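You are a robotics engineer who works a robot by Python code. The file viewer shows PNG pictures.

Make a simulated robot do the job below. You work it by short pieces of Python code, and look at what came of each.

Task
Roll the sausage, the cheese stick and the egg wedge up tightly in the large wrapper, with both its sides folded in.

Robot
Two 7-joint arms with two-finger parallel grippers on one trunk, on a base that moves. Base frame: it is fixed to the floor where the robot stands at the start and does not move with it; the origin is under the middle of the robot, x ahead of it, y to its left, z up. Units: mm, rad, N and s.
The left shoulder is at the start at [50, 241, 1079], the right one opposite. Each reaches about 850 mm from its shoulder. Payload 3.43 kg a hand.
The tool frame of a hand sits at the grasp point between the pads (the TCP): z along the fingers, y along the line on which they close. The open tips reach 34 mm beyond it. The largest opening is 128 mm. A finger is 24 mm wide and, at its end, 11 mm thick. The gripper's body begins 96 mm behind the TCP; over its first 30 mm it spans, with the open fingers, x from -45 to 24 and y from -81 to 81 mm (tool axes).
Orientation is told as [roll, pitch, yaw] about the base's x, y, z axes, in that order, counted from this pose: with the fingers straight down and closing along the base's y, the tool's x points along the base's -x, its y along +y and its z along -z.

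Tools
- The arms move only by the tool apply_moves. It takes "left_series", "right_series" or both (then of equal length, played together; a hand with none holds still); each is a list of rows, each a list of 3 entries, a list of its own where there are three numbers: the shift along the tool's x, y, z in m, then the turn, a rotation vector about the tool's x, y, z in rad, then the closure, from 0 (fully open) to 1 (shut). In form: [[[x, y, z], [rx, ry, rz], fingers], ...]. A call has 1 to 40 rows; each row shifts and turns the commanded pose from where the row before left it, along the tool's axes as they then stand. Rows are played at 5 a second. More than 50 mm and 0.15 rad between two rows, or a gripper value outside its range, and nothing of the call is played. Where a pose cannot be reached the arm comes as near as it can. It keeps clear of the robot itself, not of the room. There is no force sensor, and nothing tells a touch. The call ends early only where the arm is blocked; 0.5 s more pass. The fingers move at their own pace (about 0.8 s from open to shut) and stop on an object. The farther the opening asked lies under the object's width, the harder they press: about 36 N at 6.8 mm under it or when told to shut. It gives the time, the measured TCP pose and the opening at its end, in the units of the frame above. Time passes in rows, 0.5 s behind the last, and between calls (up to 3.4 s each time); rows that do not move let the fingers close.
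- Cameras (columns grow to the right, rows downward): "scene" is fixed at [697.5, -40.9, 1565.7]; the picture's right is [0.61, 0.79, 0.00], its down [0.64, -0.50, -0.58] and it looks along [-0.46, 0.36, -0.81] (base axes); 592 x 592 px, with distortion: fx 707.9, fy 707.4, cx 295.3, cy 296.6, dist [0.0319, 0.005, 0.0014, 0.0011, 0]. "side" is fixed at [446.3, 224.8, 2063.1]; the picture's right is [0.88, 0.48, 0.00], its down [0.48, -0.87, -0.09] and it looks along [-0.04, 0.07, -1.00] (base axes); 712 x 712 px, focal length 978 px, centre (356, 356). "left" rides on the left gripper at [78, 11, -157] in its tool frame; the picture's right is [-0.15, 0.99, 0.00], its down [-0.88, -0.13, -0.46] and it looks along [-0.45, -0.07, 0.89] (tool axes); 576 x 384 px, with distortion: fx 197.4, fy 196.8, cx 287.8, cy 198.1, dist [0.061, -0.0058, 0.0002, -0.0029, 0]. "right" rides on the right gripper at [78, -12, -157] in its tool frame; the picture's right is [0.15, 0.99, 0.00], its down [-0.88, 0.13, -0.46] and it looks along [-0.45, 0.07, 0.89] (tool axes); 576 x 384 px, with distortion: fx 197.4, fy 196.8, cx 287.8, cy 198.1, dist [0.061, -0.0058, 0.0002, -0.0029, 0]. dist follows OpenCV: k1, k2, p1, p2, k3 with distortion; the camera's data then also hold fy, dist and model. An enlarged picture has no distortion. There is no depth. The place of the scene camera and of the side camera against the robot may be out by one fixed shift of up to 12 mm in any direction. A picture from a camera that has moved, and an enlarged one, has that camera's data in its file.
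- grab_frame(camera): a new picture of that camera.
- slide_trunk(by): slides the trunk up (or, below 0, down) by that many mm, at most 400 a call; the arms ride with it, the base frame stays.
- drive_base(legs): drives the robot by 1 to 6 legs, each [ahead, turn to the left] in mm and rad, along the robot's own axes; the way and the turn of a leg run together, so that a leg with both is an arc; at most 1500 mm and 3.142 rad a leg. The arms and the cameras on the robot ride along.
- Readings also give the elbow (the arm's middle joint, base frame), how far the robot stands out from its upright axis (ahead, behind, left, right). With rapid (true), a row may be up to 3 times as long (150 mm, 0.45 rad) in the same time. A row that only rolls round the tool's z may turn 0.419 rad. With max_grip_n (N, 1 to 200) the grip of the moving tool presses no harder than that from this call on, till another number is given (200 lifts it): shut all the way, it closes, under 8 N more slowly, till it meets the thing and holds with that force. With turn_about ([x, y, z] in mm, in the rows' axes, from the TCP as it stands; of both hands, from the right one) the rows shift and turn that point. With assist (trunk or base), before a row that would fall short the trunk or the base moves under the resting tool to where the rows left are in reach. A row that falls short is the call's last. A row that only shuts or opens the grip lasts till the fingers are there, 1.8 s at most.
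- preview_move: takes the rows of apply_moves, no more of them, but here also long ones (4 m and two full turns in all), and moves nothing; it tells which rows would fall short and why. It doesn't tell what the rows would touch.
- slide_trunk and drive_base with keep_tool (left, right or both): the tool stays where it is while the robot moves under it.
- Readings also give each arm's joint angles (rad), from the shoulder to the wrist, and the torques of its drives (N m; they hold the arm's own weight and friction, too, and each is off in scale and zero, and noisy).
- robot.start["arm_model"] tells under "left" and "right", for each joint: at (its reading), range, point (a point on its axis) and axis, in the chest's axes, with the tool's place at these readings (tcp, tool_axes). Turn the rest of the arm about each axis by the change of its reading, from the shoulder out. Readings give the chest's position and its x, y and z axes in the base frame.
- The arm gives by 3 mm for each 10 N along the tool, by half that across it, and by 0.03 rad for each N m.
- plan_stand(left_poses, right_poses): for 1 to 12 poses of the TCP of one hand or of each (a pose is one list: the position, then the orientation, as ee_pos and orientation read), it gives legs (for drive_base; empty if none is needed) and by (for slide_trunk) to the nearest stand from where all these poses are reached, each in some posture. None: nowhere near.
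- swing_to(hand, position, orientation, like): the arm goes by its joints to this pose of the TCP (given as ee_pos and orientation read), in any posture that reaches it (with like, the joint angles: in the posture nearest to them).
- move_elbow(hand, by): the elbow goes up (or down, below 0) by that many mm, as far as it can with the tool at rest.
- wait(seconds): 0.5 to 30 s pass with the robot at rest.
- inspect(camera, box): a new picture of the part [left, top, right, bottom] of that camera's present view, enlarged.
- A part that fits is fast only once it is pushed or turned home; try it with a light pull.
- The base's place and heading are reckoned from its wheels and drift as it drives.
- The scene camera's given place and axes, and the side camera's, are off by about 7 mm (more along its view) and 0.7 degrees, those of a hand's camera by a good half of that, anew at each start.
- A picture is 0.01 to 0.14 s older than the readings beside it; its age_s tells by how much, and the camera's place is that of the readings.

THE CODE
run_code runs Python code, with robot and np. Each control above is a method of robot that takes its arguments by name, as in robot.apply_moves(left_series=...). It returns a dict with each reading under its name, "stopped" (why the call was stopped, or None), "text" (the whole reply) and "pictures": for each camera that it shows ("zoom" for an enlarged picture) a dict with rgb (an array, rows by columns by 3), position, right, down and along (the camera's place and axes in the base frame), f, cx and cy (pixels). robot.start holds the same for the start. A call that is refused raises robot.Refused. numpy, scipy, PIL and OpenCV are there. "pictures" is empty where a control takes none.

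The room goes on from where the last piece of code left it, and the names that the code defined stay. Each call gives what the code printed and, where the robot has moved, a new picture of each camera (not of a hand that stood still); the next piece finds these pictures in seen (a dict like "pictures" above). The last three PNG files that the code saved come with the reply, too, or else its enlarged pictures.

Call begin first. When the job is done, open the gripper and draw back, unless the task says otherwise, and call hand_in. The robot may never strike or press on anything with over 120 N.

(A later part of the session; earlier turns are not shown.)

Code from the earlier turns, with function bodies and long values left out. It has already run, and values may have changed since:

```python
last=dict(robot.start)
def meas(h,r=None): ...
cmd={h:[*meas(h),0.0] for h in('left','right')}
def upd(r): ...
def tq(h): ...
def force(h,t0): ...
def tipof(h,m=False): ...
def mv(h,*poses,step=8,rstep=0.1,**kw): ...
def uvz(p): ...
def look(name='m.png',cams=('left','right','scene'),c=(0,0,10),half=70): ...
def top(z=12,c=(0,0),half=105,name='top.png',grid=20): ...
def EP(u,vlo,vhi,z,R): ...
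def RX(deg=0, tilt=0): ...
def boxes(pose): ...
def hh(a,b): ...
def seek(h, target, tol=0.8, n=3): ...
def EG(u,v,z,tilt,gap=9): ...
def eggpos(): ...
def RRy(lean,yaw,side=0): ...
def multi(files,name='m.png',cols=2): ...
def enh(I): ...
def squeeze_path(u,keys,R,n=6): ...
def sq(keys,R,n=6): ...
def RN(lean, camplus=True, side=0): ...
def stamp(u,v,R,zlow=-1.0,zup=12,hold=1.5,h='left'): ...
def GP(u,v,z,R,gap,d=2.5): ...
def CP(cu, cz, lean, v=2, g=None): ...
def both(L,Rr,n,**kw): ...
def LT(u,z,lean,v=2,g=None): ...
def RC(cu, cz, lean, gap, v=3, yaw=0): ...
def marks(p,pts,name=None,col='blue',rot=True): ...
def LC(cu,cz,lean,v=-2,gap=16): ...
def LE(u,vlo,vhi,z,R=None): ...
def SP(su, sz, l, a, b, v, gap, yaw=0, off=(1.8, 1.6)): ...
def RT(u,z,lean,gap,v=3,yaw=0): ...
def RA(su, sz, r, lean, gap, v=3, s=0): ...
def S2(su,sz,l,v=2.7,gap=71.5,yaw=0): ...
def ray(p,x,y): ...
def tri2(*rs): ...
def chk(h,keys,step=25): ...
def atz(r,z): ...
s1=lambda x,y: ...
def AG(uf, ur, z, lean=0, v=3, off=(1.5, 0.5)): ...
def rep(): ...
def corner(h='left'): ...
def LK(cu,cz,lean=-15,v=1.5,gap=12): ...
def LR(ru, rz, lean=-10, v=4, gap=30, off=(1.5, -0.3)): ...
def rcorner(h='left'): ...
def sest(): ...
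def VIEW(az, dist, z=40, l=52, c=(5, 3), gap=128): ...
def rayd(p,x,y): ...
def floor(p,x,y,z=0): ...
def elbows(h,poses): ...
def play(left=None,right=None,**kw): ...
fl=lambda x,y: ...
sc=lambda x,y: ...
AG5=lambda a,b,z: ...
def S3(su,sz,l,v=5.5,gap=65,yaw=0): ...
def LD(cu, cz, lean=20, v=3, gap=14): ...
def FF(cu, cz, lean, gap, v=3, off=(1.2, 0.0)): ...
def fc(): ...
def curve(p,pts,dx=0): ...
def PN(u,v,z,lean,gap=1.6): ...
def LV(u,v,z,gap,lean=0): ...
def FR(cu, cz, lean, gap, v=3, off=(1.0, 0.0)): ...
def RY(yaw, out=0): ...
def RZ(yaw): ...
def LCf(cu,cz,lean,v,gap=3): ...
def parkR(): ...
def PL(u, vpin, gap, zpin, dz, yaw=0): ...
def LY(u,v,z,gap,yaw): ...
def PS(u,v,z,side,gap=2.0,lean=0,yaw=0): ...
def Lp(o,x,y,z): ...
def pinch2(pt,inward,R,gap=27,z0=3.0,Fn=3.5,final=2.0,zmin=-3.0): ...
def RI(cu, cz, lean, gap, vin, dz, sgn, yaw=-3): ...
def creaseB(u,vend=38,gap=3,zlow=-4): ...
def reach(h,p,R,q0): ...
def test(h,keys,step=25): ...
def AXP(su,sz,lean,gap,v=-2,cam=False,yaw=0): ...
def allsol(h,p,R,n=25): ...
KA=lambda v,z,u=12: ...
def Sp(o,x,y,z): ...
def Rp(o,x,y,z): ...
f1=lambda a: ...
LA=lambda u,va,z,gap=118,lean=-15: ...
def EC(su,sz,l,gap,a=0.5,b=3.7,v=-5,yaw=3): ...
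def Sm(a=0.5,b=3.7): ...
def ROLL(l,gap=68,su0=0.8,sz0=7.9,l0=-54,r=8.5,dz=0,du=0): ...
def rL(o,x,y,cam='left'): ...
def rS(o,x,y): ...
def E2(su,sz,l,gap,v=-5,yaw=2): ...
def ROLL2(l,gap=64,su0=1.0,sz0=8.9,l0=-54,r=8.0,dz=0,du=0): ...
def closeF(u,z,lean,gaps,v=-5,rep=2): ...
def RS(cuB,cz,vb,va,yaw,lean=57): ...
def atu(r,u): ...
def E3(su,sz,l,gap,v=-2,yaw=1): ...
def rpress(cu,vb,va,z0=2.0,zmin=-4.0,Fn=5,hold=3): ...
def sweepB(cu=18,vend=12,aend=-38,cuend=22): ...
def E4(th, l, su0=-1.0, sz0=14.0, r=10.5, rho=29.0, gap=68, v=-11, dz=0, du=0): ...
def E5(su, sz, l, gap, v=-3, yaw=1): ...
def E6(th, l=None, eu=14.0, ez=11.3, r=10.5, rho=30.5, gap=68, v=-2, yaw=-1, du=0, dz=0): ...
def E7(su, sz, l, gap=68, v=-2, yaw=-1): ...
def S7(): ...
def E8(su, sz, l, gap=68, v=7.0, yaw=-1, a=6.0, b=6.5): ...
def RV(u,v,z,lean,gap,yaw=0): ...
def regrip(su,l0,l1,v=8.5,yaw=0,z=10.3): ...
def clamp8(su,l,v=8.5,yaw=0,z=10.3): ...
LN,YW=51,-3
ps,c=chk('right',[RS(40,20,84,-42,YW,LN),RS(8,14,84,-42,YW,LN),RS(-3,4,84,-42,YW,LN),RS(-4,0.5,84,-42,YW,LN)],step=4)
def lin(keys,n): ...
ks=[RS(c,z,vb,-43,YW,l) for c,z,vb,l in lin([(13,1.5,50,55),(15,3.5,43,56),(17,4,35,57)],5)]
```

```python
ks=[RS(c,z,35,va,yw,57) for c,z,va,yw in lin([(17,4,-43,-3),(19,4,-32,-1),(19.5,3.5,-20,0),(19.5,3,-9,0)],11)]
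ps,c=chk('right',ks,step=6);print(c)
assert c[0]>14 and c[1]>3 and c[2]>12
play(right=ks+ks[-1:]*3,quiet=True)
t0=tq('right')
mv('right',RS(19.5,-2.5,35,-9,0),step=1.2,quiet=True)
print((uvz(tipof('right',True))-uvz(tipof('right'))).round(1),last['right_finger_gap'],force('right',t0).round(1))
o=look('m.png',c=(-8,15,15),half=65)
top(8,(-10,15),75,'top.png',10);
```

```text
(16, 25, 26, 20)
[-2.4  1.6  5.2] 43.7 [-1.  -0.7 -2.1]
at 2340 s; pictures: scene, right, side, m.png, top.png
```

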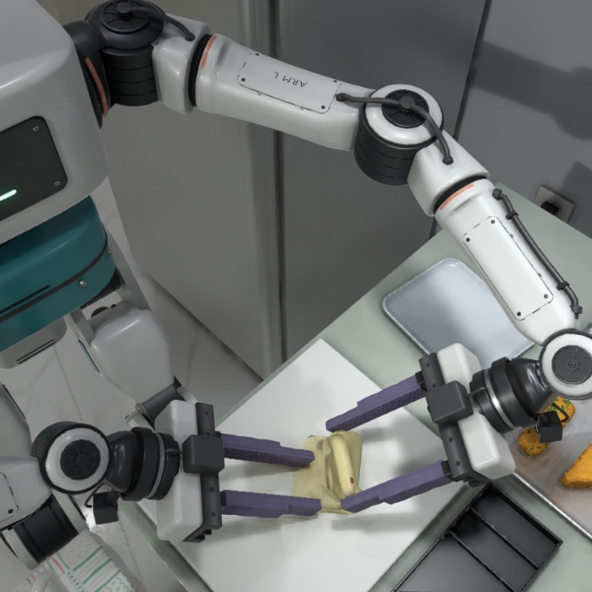

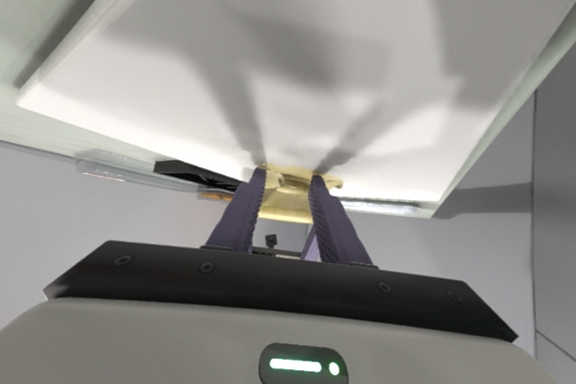

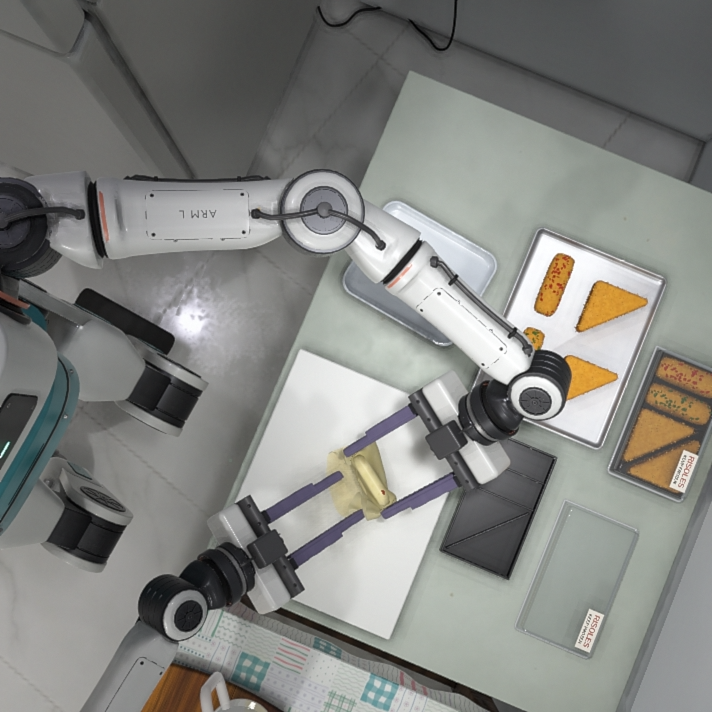

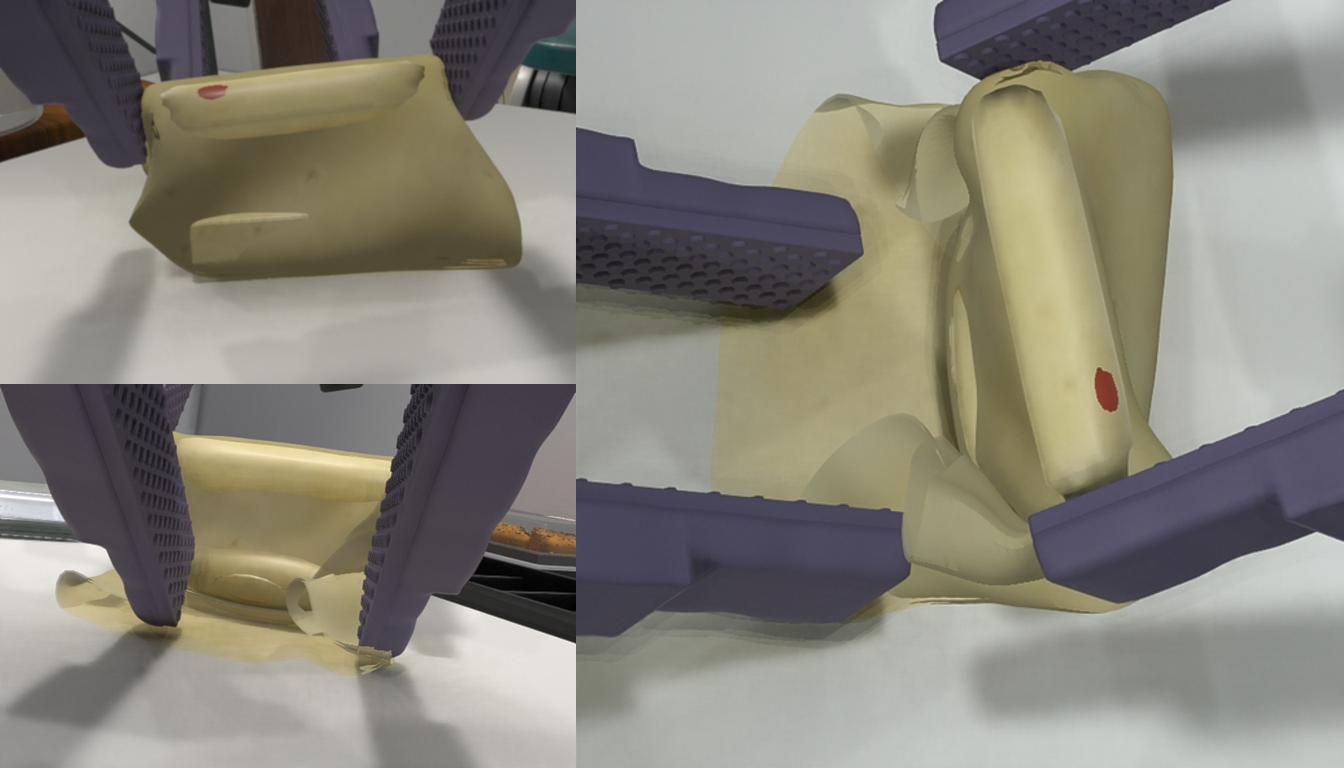

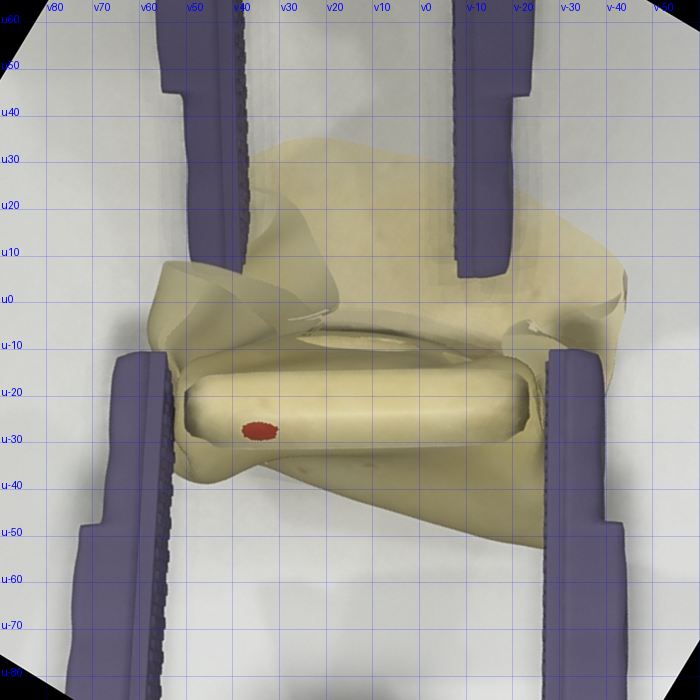

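```python
mv('right',RS(19.5,1,34,-9,0),RS(24,1,33,-9,0),step=1.5,quiet=True)
mv('right',RS(24,-2.5,33,-9,0),step=1.2,quiet=True)
print((uvz(tipof('right',True))-uvz(tipof('right'))).round(1),last['right_finger_gap'],force('right',t0).round(1))
def E9(su,sz,l=-54,gap=68,v=8.5,yaw=0): return E8(su-3.5,sz,l,gap,v=v,yaw=yaw)
ks=[E9(-15,37),E9(-8,32),E9(-3,26)]
ps,c=chk('left',ks,step=2.5);print(c,len(ps),[round(hh(tuple(cmd['right']),E9(a,b))) for a,b in ((0,20),(2,15),(2,11))])
play(left=ps,quiet=True);Sm(6,6.5)
o=look('m.png',c=(-5,15,15),half=65)
top(8,(-10,15),75,'top.png',10);
```

```text
[-3.9  0.7  5.2] 42.0 [-0.8  1.1 -3.3]
(416, 13, 257, 44) 12 [7, 2, 0]
lean -53.4 S [-6.3 27. ] v 12.1 gap 77.5 low corner [-4.8 19. ]
at 2345 s; pictures: scene, left, side, m.png, top.png
```

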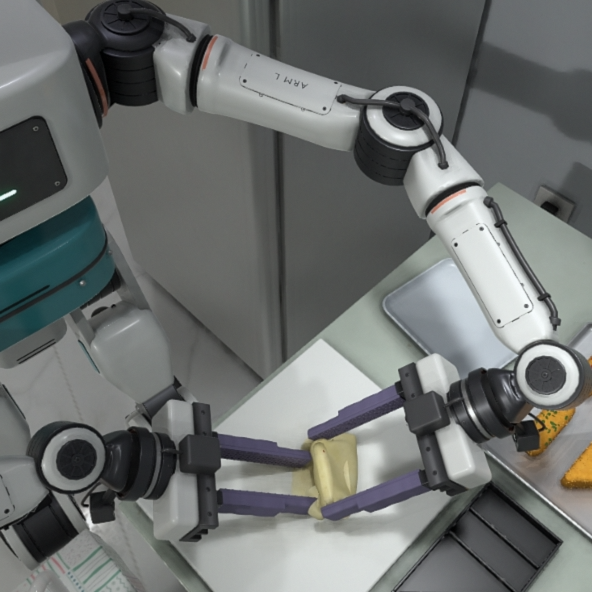

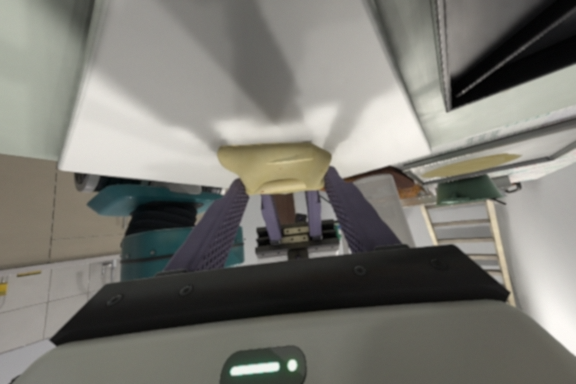

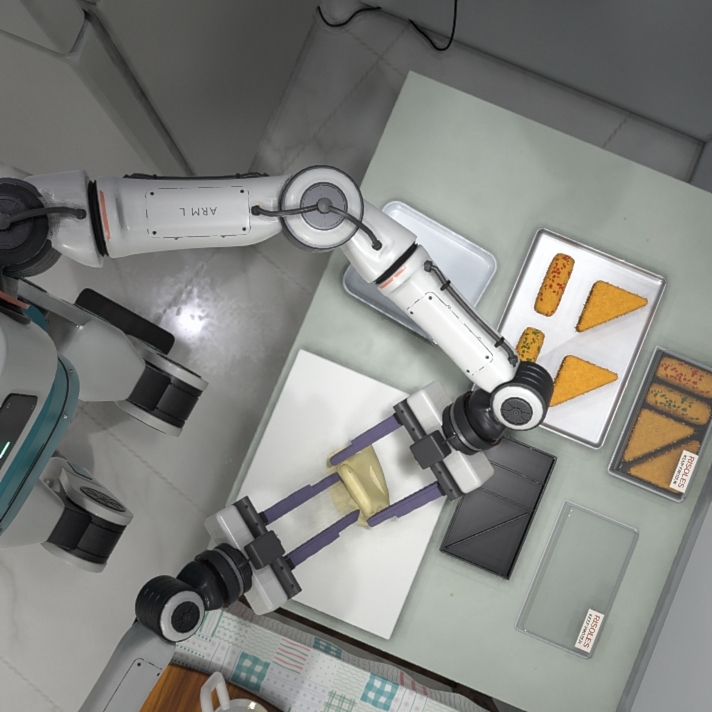

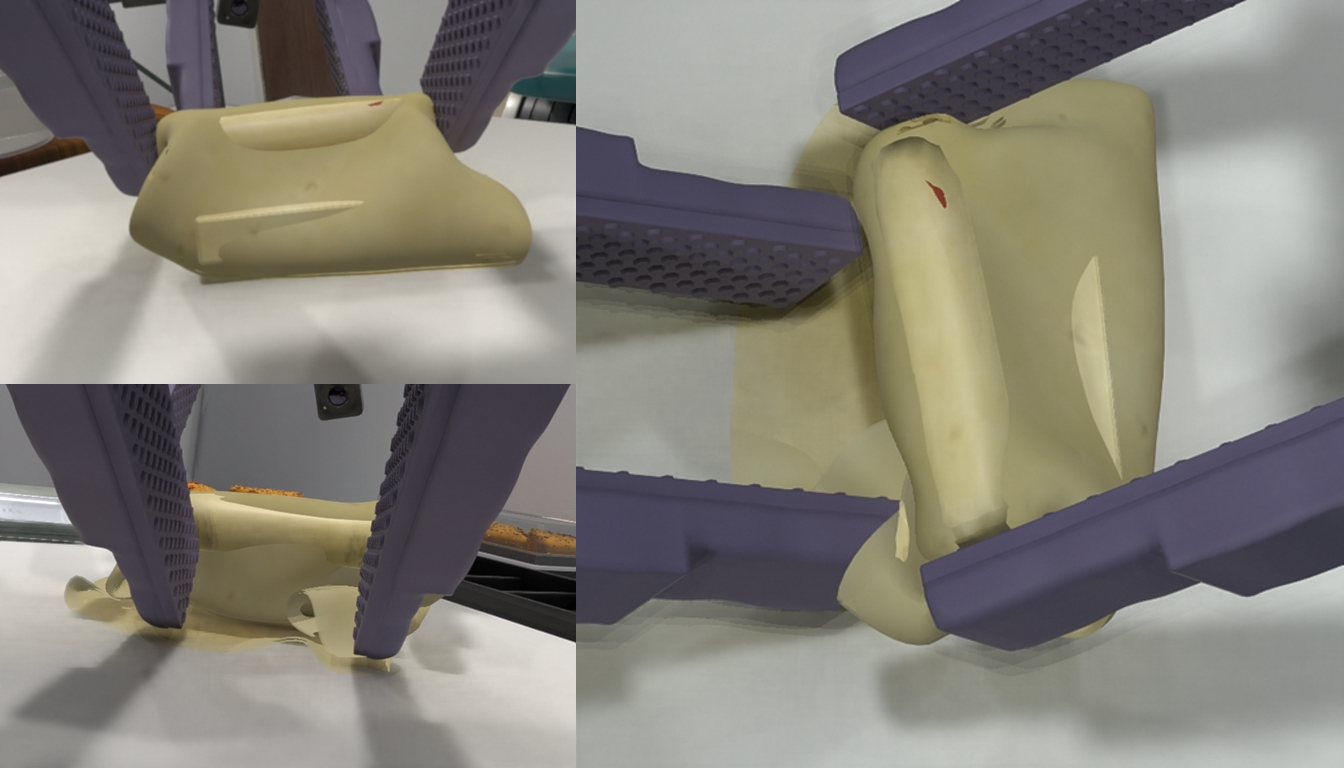

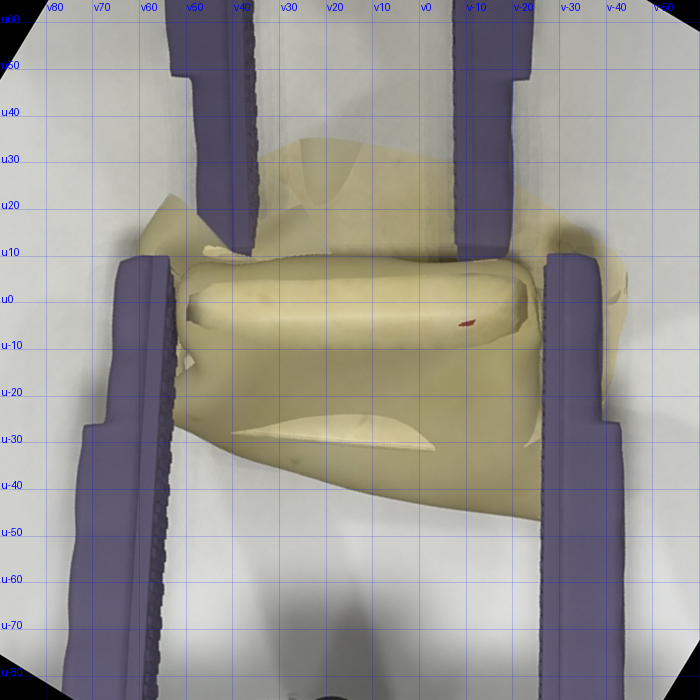

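```python
import time, inspect as _insp
look('m.png',cams=('left','right','scene'),c=(0,10,10),half=70)
top(z=12,c=(0,10),half=80,name='top.png',grid=20)
print(meas('left'),meas('right'))
```

```text
(array([499.5, 188.3, 840.2]), array([[ 0.29285552,  0.8690971 , -0.39862999],
       [ 0.51842867, -0.49463578, -0.69754366],
       [-0.80340983, -0.0023817 , -0.59542167]])) (array([466.2, 130.3, 822.6]), array([[-0.26956768, -0.86421172,  0.42481922],
       [-0.47212674,  0.50309894,  0.72387002],
       [-0.83930305, -0.00543655, -0.54363668]]))
at 2345 s; pictures: m.png, top.png
```

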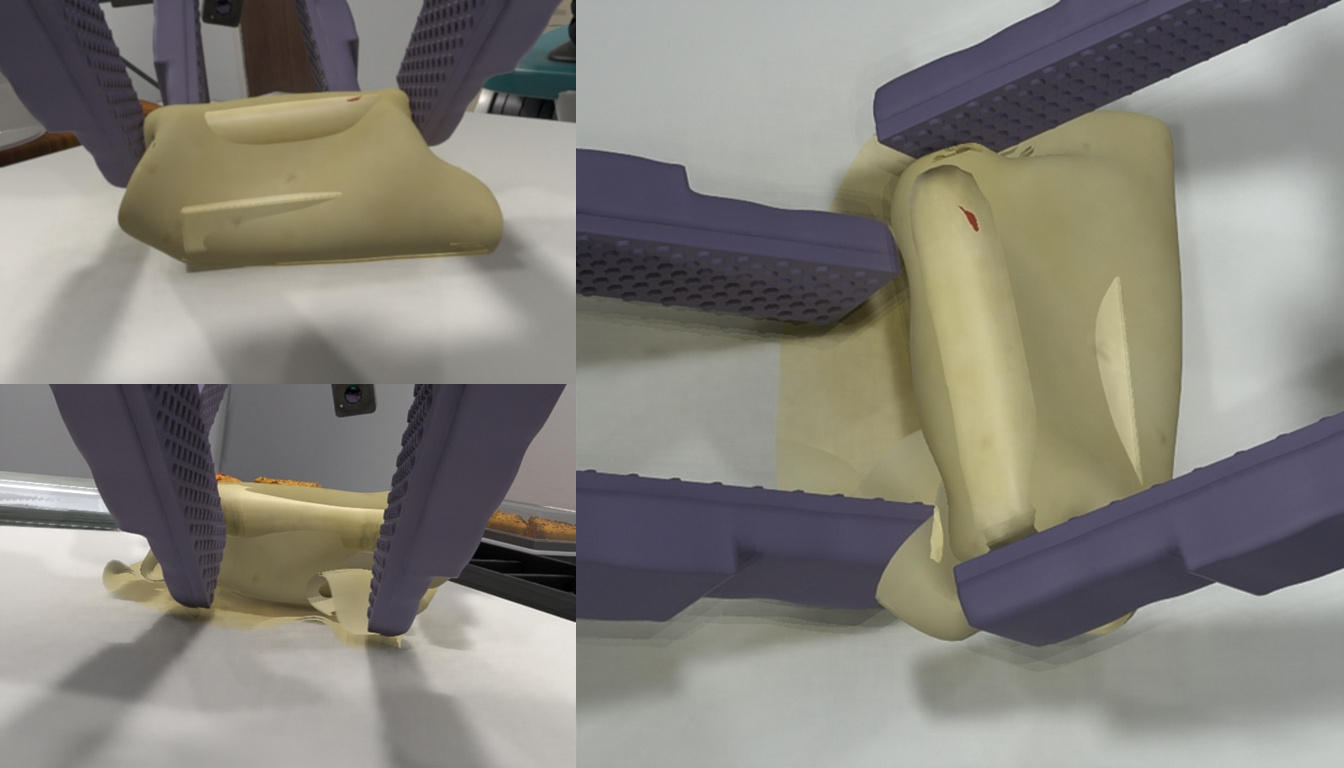

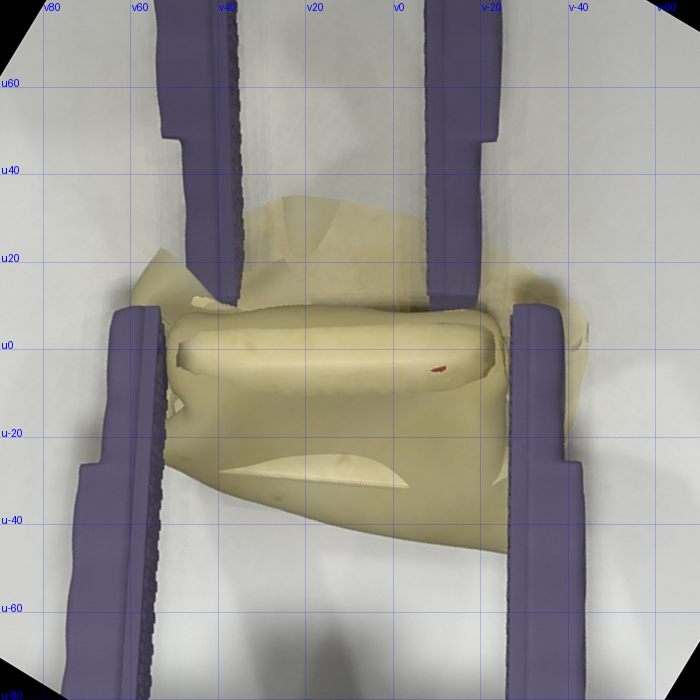

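```python
steps=[(E9(-1,22),RS(25,-2.5,33,-9,0)),(E9(1,18),RS(27,-2.5,33,-9,0)),(E9(2,15),RS(29,-2.5,33,-9,0)),(E9(3,12),RS(30,-2.5,33,-9,0))]
for a,b in steps:
    print(np.round(hh(a,b),1))
for y in (-8,8):
    p=RS(27,-2.5,33,-9,y); print(y, np.round(uvz(p[0]),1), np.round(hh(E9(1,18),p),1))
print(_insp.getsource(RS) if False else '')
```

```text
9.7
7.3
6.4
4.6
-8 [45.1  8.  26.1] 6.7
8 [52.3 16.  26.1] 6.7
at 2345 s; pictures: none, as the robot has not moved
```

```python
def both(keysL,keysR,n=3):
    L=lin([cmd['left']]+keysL,n); R=lin([cmd['right']]+keysR,n)
    return play(left=L,right=R)
try:
    L=lin([cmd['left'],E9(-1,22),E9(1,18)],3); R=lin([cmd['right'],RS(25,-2.5,33,-9,0),RS(27,-2.5,33,-9,0)],3)
    print(len(L),len(R))
    print(np.round(uvz(L[0][0]),1),np.round(uvz(cmd['left'][0]),1),np.round(uvz(L[-1][0]),1), L[-1][2], cmd['left'][2])
except Exception as e:
    print('ERR',e)
```

```text
ERR setting an array element with a sequence. The requested array has an inhomogeneous shape after 2 dimensions. The detected shape was (3, 3) + inhomogeneous part.
at 2345 s; pictures: none, as the robot has not moved
```

```python
print(lin([(0,0),(3,6),(6,6)],3))
import dis
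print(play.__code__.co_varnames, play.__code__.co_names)
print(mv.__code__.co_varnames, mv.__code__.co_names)
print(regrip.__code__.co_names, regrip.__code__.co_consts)
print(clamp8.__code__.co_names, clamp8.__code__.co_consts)
print(E9(-3,26))
print(RS(24,-2.5,33,-9,0))
```

```text
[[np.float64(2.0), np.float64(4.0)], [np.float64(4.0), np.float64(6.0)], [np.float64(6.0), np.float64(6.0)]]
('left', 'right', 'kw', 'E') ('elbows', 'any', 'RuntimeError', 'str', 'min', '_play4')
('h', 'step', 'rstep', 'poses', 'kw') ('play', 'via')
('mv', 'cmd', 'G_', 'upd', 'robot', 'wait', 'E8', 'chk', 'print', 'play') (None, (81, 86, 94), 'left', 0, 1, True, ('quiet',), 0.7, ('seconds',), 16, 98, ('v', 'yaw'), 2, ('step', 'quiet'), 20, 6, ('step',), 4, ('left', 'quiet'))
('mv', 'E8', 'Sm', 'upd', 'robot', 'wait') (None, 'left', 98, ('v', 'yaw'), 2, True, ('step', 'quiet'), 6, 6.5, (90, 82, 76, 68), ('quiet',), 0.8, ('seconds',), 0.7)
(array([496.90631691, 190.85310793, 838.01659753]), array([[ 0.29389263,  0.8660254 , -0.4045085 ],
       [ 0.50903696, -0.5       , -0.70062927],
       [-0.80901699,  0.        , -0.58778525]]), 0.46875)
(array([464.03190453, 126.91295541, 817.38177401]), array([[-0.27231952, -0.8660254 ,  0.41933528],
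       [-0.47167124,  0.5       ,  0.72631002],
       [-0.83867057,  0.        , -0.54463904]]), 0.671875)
at 2345 s; pictures: none, as the robot has not moved
```

```python
K=lin([(-3,26,24),(-1,22,25),(1,18,27)],6)
play(left=[E9(k[0],k[1]) for k in K], right=[RS(k[2],-2.5,33,-9,0) for k in K], quiet=True)
look('m.png',cams=('left','right','scene'),c=(0,10,10),half=70)
top(z=12,c=(0,10),half=80,name='top.png',grid=20)
print(np.round(uvz(meas('left')[0])-uvz(cmd['left'][0]),1),np.round(uvz(meas('right')[0])-uvz(cmd['right'][0]),1))
```

```text
[-0.4  3.5  2.1] [-2.7  0.1  4.7]
at 2347 s; pictures: scene, left, side, m.png, top.png
```

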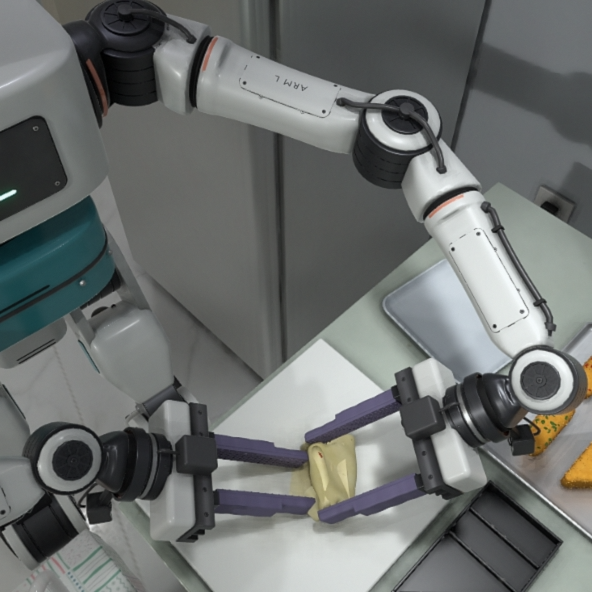

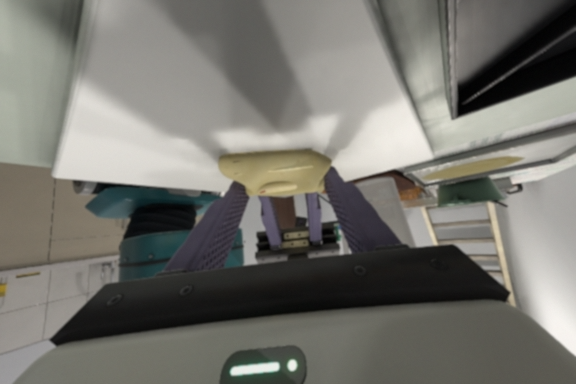

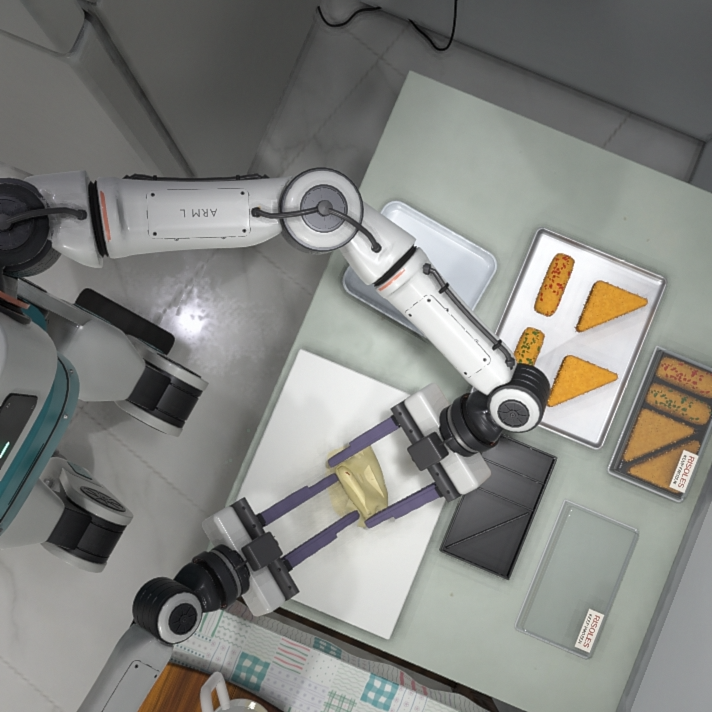

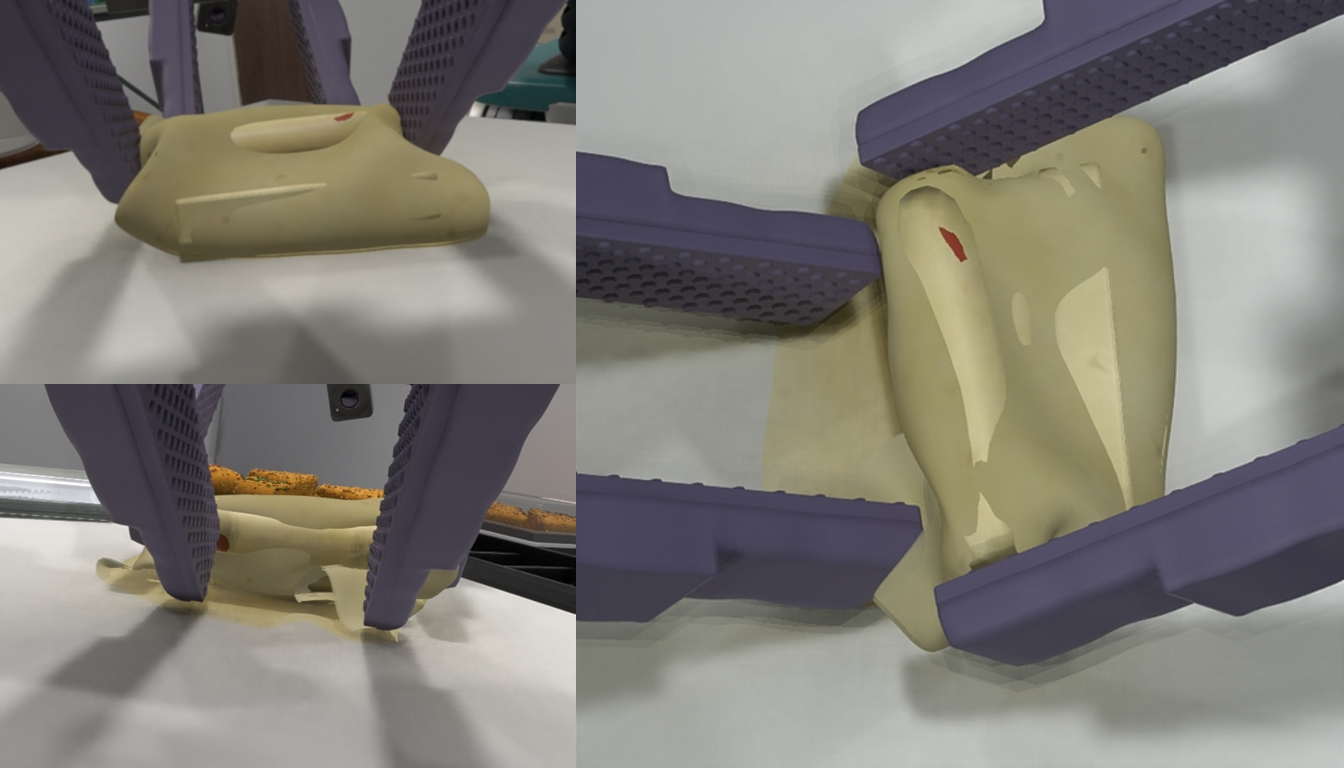

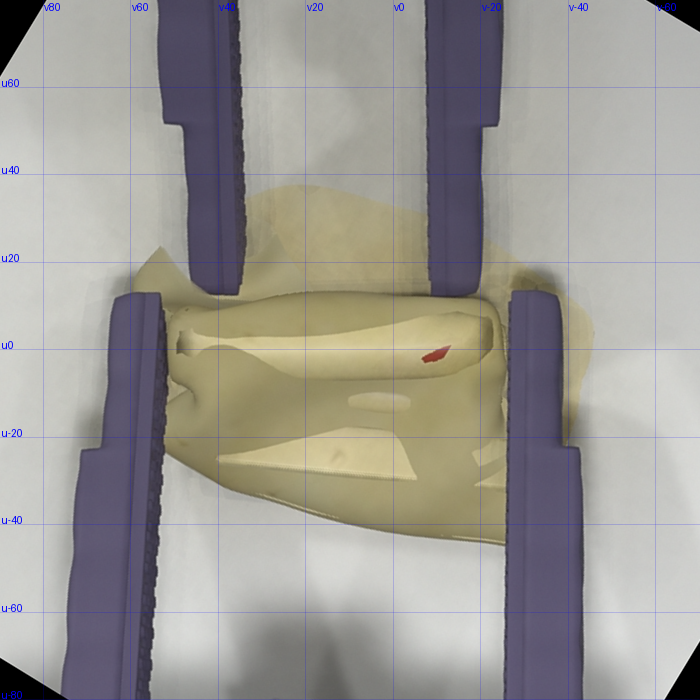

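```python
K=lin([(1,18,27),(2,15,29),(2.5,12.5,30)],6)
play(left=[E9(k[0],k[1]) for k in K], right=[RS(k[2],-2.5,33,-9,0) for k in K], quiet=True)
look('m.png',cams=('left','right','scene'),c=(0,10,10),half=70)
top(z=12,c=(0,10),half=80,name='top.png',grid=20)
print(np.round(uvz(meas('left')[0])-uvz(cmd['left'][0]),1),np.round(uvz(meas('right')[0])-uvz(cmd['right'][0]),1))
```

```text
[0.7 3.3 3.8] [-2.6  1.   4.8]
at 2349 s; pictures: scene, right, left, side, m.png, top.png
```

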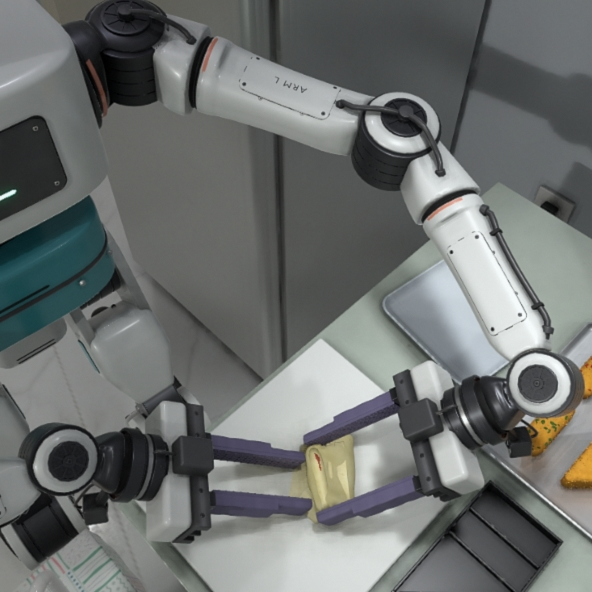

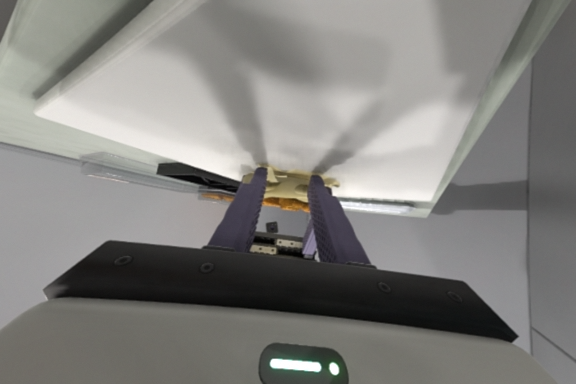

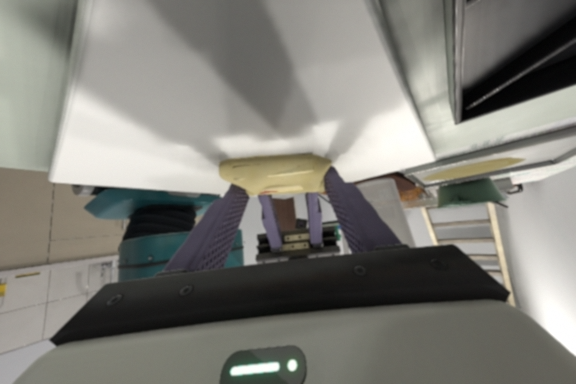

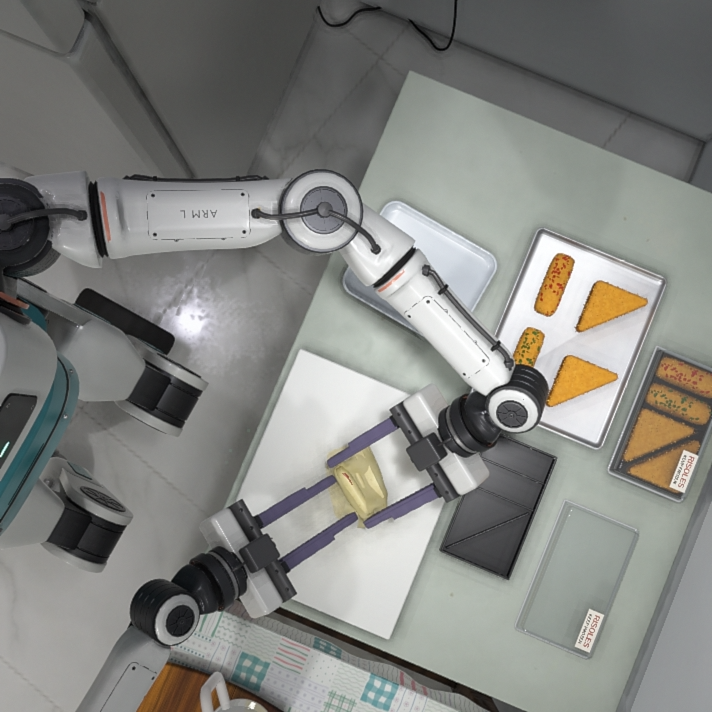

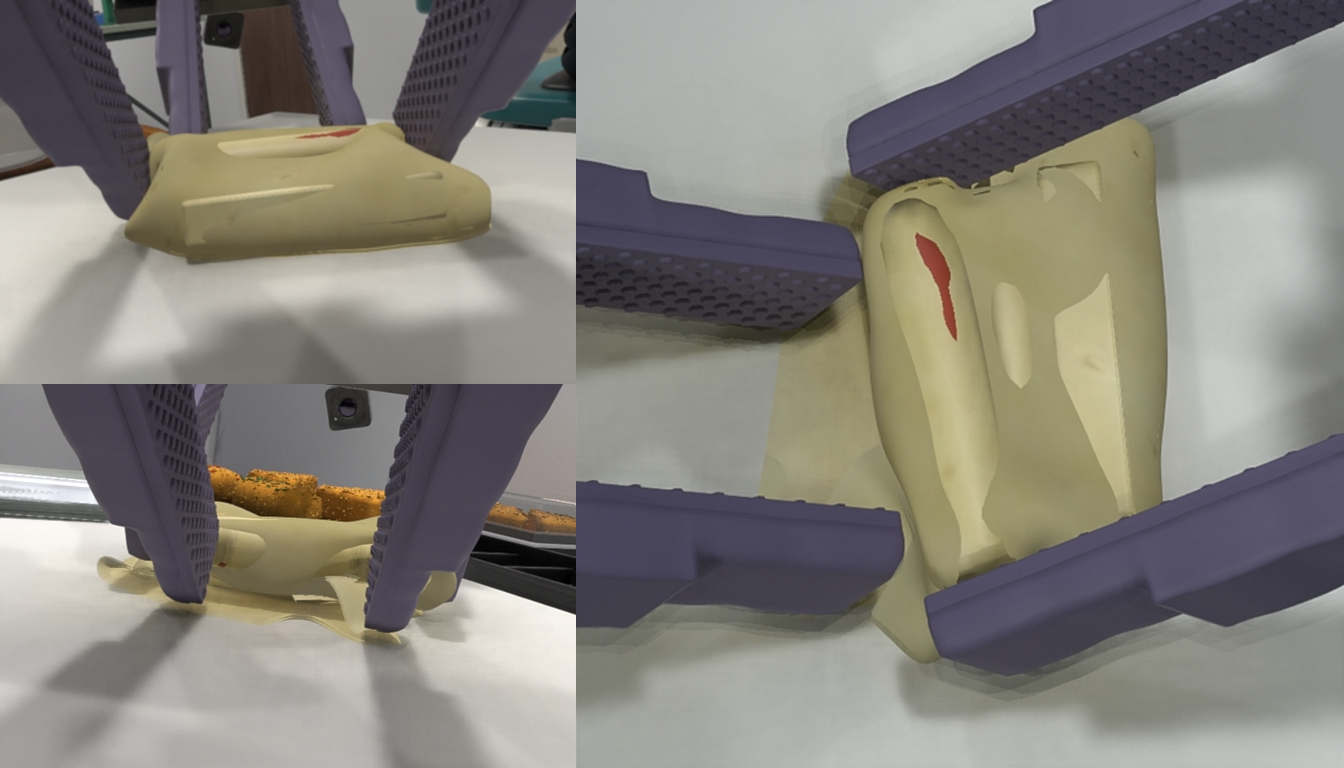

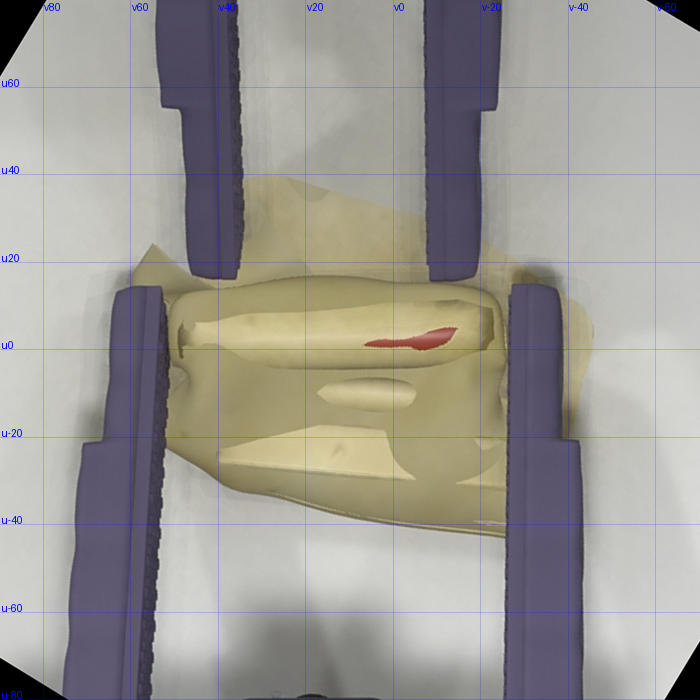

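```python
for cu,y in ((27,-6),(29,0),(30,6),(31,9)):
    p=RS(cu,-2.5,33,3,y)
    ps,c=chk('right',[p],step=10)
    print(cu,y,np.round(uvz(p[0]),1),np.round(c,1),np.round(hh(E9(2.5,11),p),1))
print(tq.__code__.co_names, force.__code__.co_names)
```

```text
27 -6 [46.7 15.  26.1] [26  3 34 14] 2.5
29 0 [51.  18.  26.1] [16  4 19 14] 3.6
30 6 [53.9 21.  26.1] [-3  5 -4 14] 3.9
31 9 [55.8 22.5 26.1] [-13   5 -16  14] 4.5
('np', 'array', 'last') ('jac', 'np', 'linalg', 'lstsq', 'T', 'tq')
at 2349 s; pictures: none, as the robot has not moved
```

```python
for lean in (57,52,47,42):
  for cu,y,vb,va in ((27,-6,33,3),(29,0,33,3),(30,6,33,3),(23,-6,10,0),(33,0,10,0),(33,4,10,0)):
    p=RS(cu,-2.5,vb,va,y,lean)
    ps,c=chk('right',[p],step=10)
    print(lean,cu,y,vb,va,np.round(c,1),np.round(hh(E9(2.5,11),p),1))
```

```text
57 27 -6 33 3 [26  3 34 14] 2.5
57 29 0 33 3 [16  4 19 14] 3.6
57 30 6 33 3 [-3  5 -4 14] 3.9
57 23 -6 10 0 [30 10 41 14] 14.5
57 33 0 10 0 [27 16 32 14] 16.0
57 33 4 10 0 [15 17 16 14] 16.4
52 27 -6 33 3 [24  3 35 23] 1.9
52 29 0 33 3 [15  4 23 32] 3.0
52 30 6 33 3 [ 0  4  1 23] 3.3
52 23 -6 10 0 [29 10 41 23] 14.4
52 33 0 10 0 [25 16 35 32] 15.8
52 33 4 10 0 [16 12 20 23] 16.0
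47 27 -6 33 3 [22  2 32 26] 1.4
47 29 0 33 3 [17  3 25 32] 2.5
47 30 6 33 3 [12  4 13 26] 2.8
47 23 -6 10 0 [25  7 37 26] 14.3
47 33 0 10 0 [22 12 31 32] 15.6
47 33 4 10 0 [18 12 24 32] 15.7
42 27 -6 33 3 [22  2 33 32] 1.1
42 29 0 33 3 [18  3 26 32] 2.2
42 30 6 33 3 [14  3 20 32] 2.5
42 23 -6 10 0 [25  7 38 32] 12.8
42 33 0 10 0 [21  8 30 32] 15.5
42 33 4 10 0 [18  8 26 32] 15.5
at 2349 s; pictures: none, as the robot has not moved
```

```python
mv('left',E9(2.5,11),step=1,quiet=True)
K=lin([(30,-2.5,33,-9,0),(30,4,33,-9,0)],2)+lin([(30,4,33,-9,0),(27.5,4,33,3,-6)],4)
play(right=[RS(*k) for k in K],quiet=True)
upd(robot.wait(seconds=0.6))
look('m.png',cams=('left','right','scene'),c=(0,10,10),half=70)
top(z=12,c=(0,10),half=80,name='top.png',grid=20)
print(np.round(uvz(meas('left')[0])-uvz(cmd['left'][0]),1),np.round(uvz(meas('right')[0])-uvz(cmd['right'][0]),1))
```

```text
Traceback (most recent call last):
  File "code467", line 3, in <module>
    play(right=[RS(*k) for k in K],quiet=True)
    ~~~~^^^^^^^^^^^^^^^^^^^^^^^^^^^^^^^^^^^^^^
  File "code219", line 7, in play
    return _play4(left=left,right=right,**kw)
  File "code79", line 22, in play
    if d<minhh: raise RuntimeError(f'hands too near {d:.0f}')
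                ^^^^^^^^^^^^^^^^^^^^^^^^^^^^^^^^^^^^^^^^^^^^^
RuntimeError: hands too near 2
at 2349 s; pictures: scene, side
```

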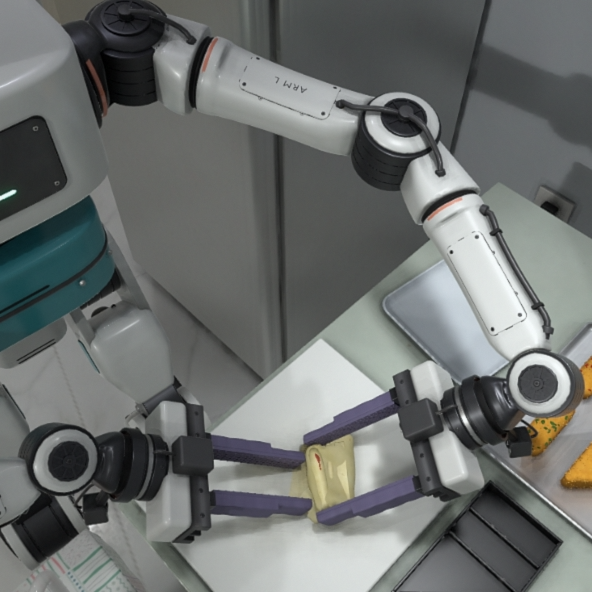

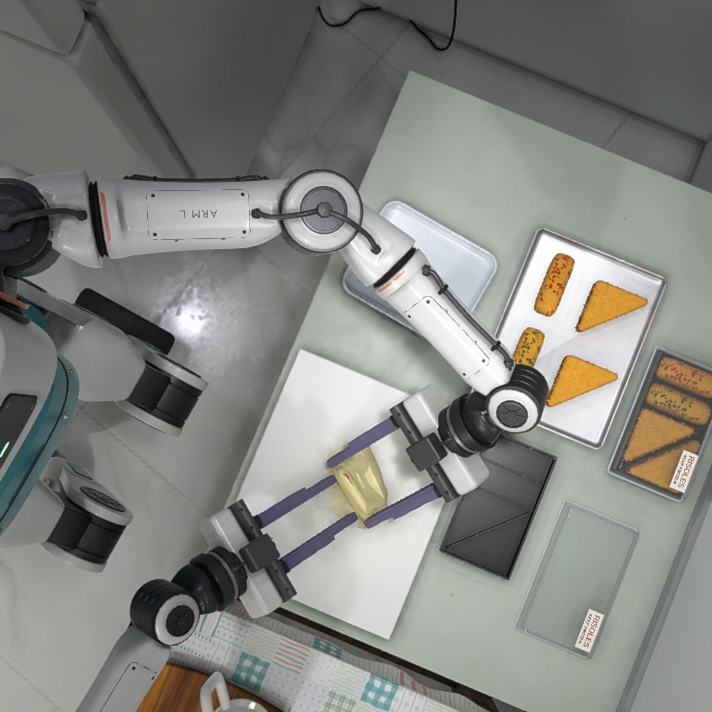

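```python
K=lin([(30,-2.5,33,-9,0),(30,4,33,-9,0)],2)+lin([(30,4,33,-9,0),(27.5,4,31,3,-6)],4)
print([round(float(hh(cmd['left'],RS(*k))),1) for k in K])
play(right=[RS(*k) for k in K],quiet=True)
upd(robot.wait(seconds=0.6))
look('m.png',cams=('left','right','scene'),c=(0,10,10),half=70)
top(z=12,c=(0,10),half=80,name='top.png',grid=20)
print(np.round(uvz(meas('left')[0])-uvz(cmd['left'][0]),1),np.round(uvz(meas('right')[0])-uvz(cmd['right'][0]),1))
```

```text
[2.8, 3.7, 3.3, 2.9, 2.5, 2.2]
Traceback (most recent call last):
  File "code468", line 3, in <module>
    play(right=[RS(*k) for k in K],quiet=True)
    ~~~~^^^^^^^^^^^^^^^^^^^^^^^^^^^^^^^^^^^^^^
  File "code219", line 7, in play
    return _play4(left=left,right=right,**kw)
  File "code79", line 22, in play
    if d<minhh: raise RuntimeError(f'hands too near {d:.0f}')
                ^^^^^^^^^^^^^^^^^^^^^^^^^^^^^^^^^^^^^^^^^^^^^
RuntimeError: hands too near 2
at 2349 s; pictures: none, as the robot has not moved
```

```python
print([round(float(hh(E9(2.5,11,gap=77.5),RS(*k))),1) for k in K])
play(right=[RS(*k) for k in K],quiet=True,minhh=1)
upd(robot.wait(seconds=0.6))
look('m.png',cams=('left','right','scene'),c=(0,10,10),half=70)
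top(z=12,c=(0,10),half=80,name='top.png',grid=20)
print(np.round(uvz(meas('left')[0])-uvz(cmd['left'][0]),1),np.round(uvz(meas('right')[0])-uvz(cmd['right'][0]),1))
```

```text
[4.3, 4.9, 4.9, 5.0, 5.1, 5.3]
[0.7 3.4 5.1] [-2.4 -1.   3.4]
at 2351 s; pictures: scene, right, side, m.png, top.png
```

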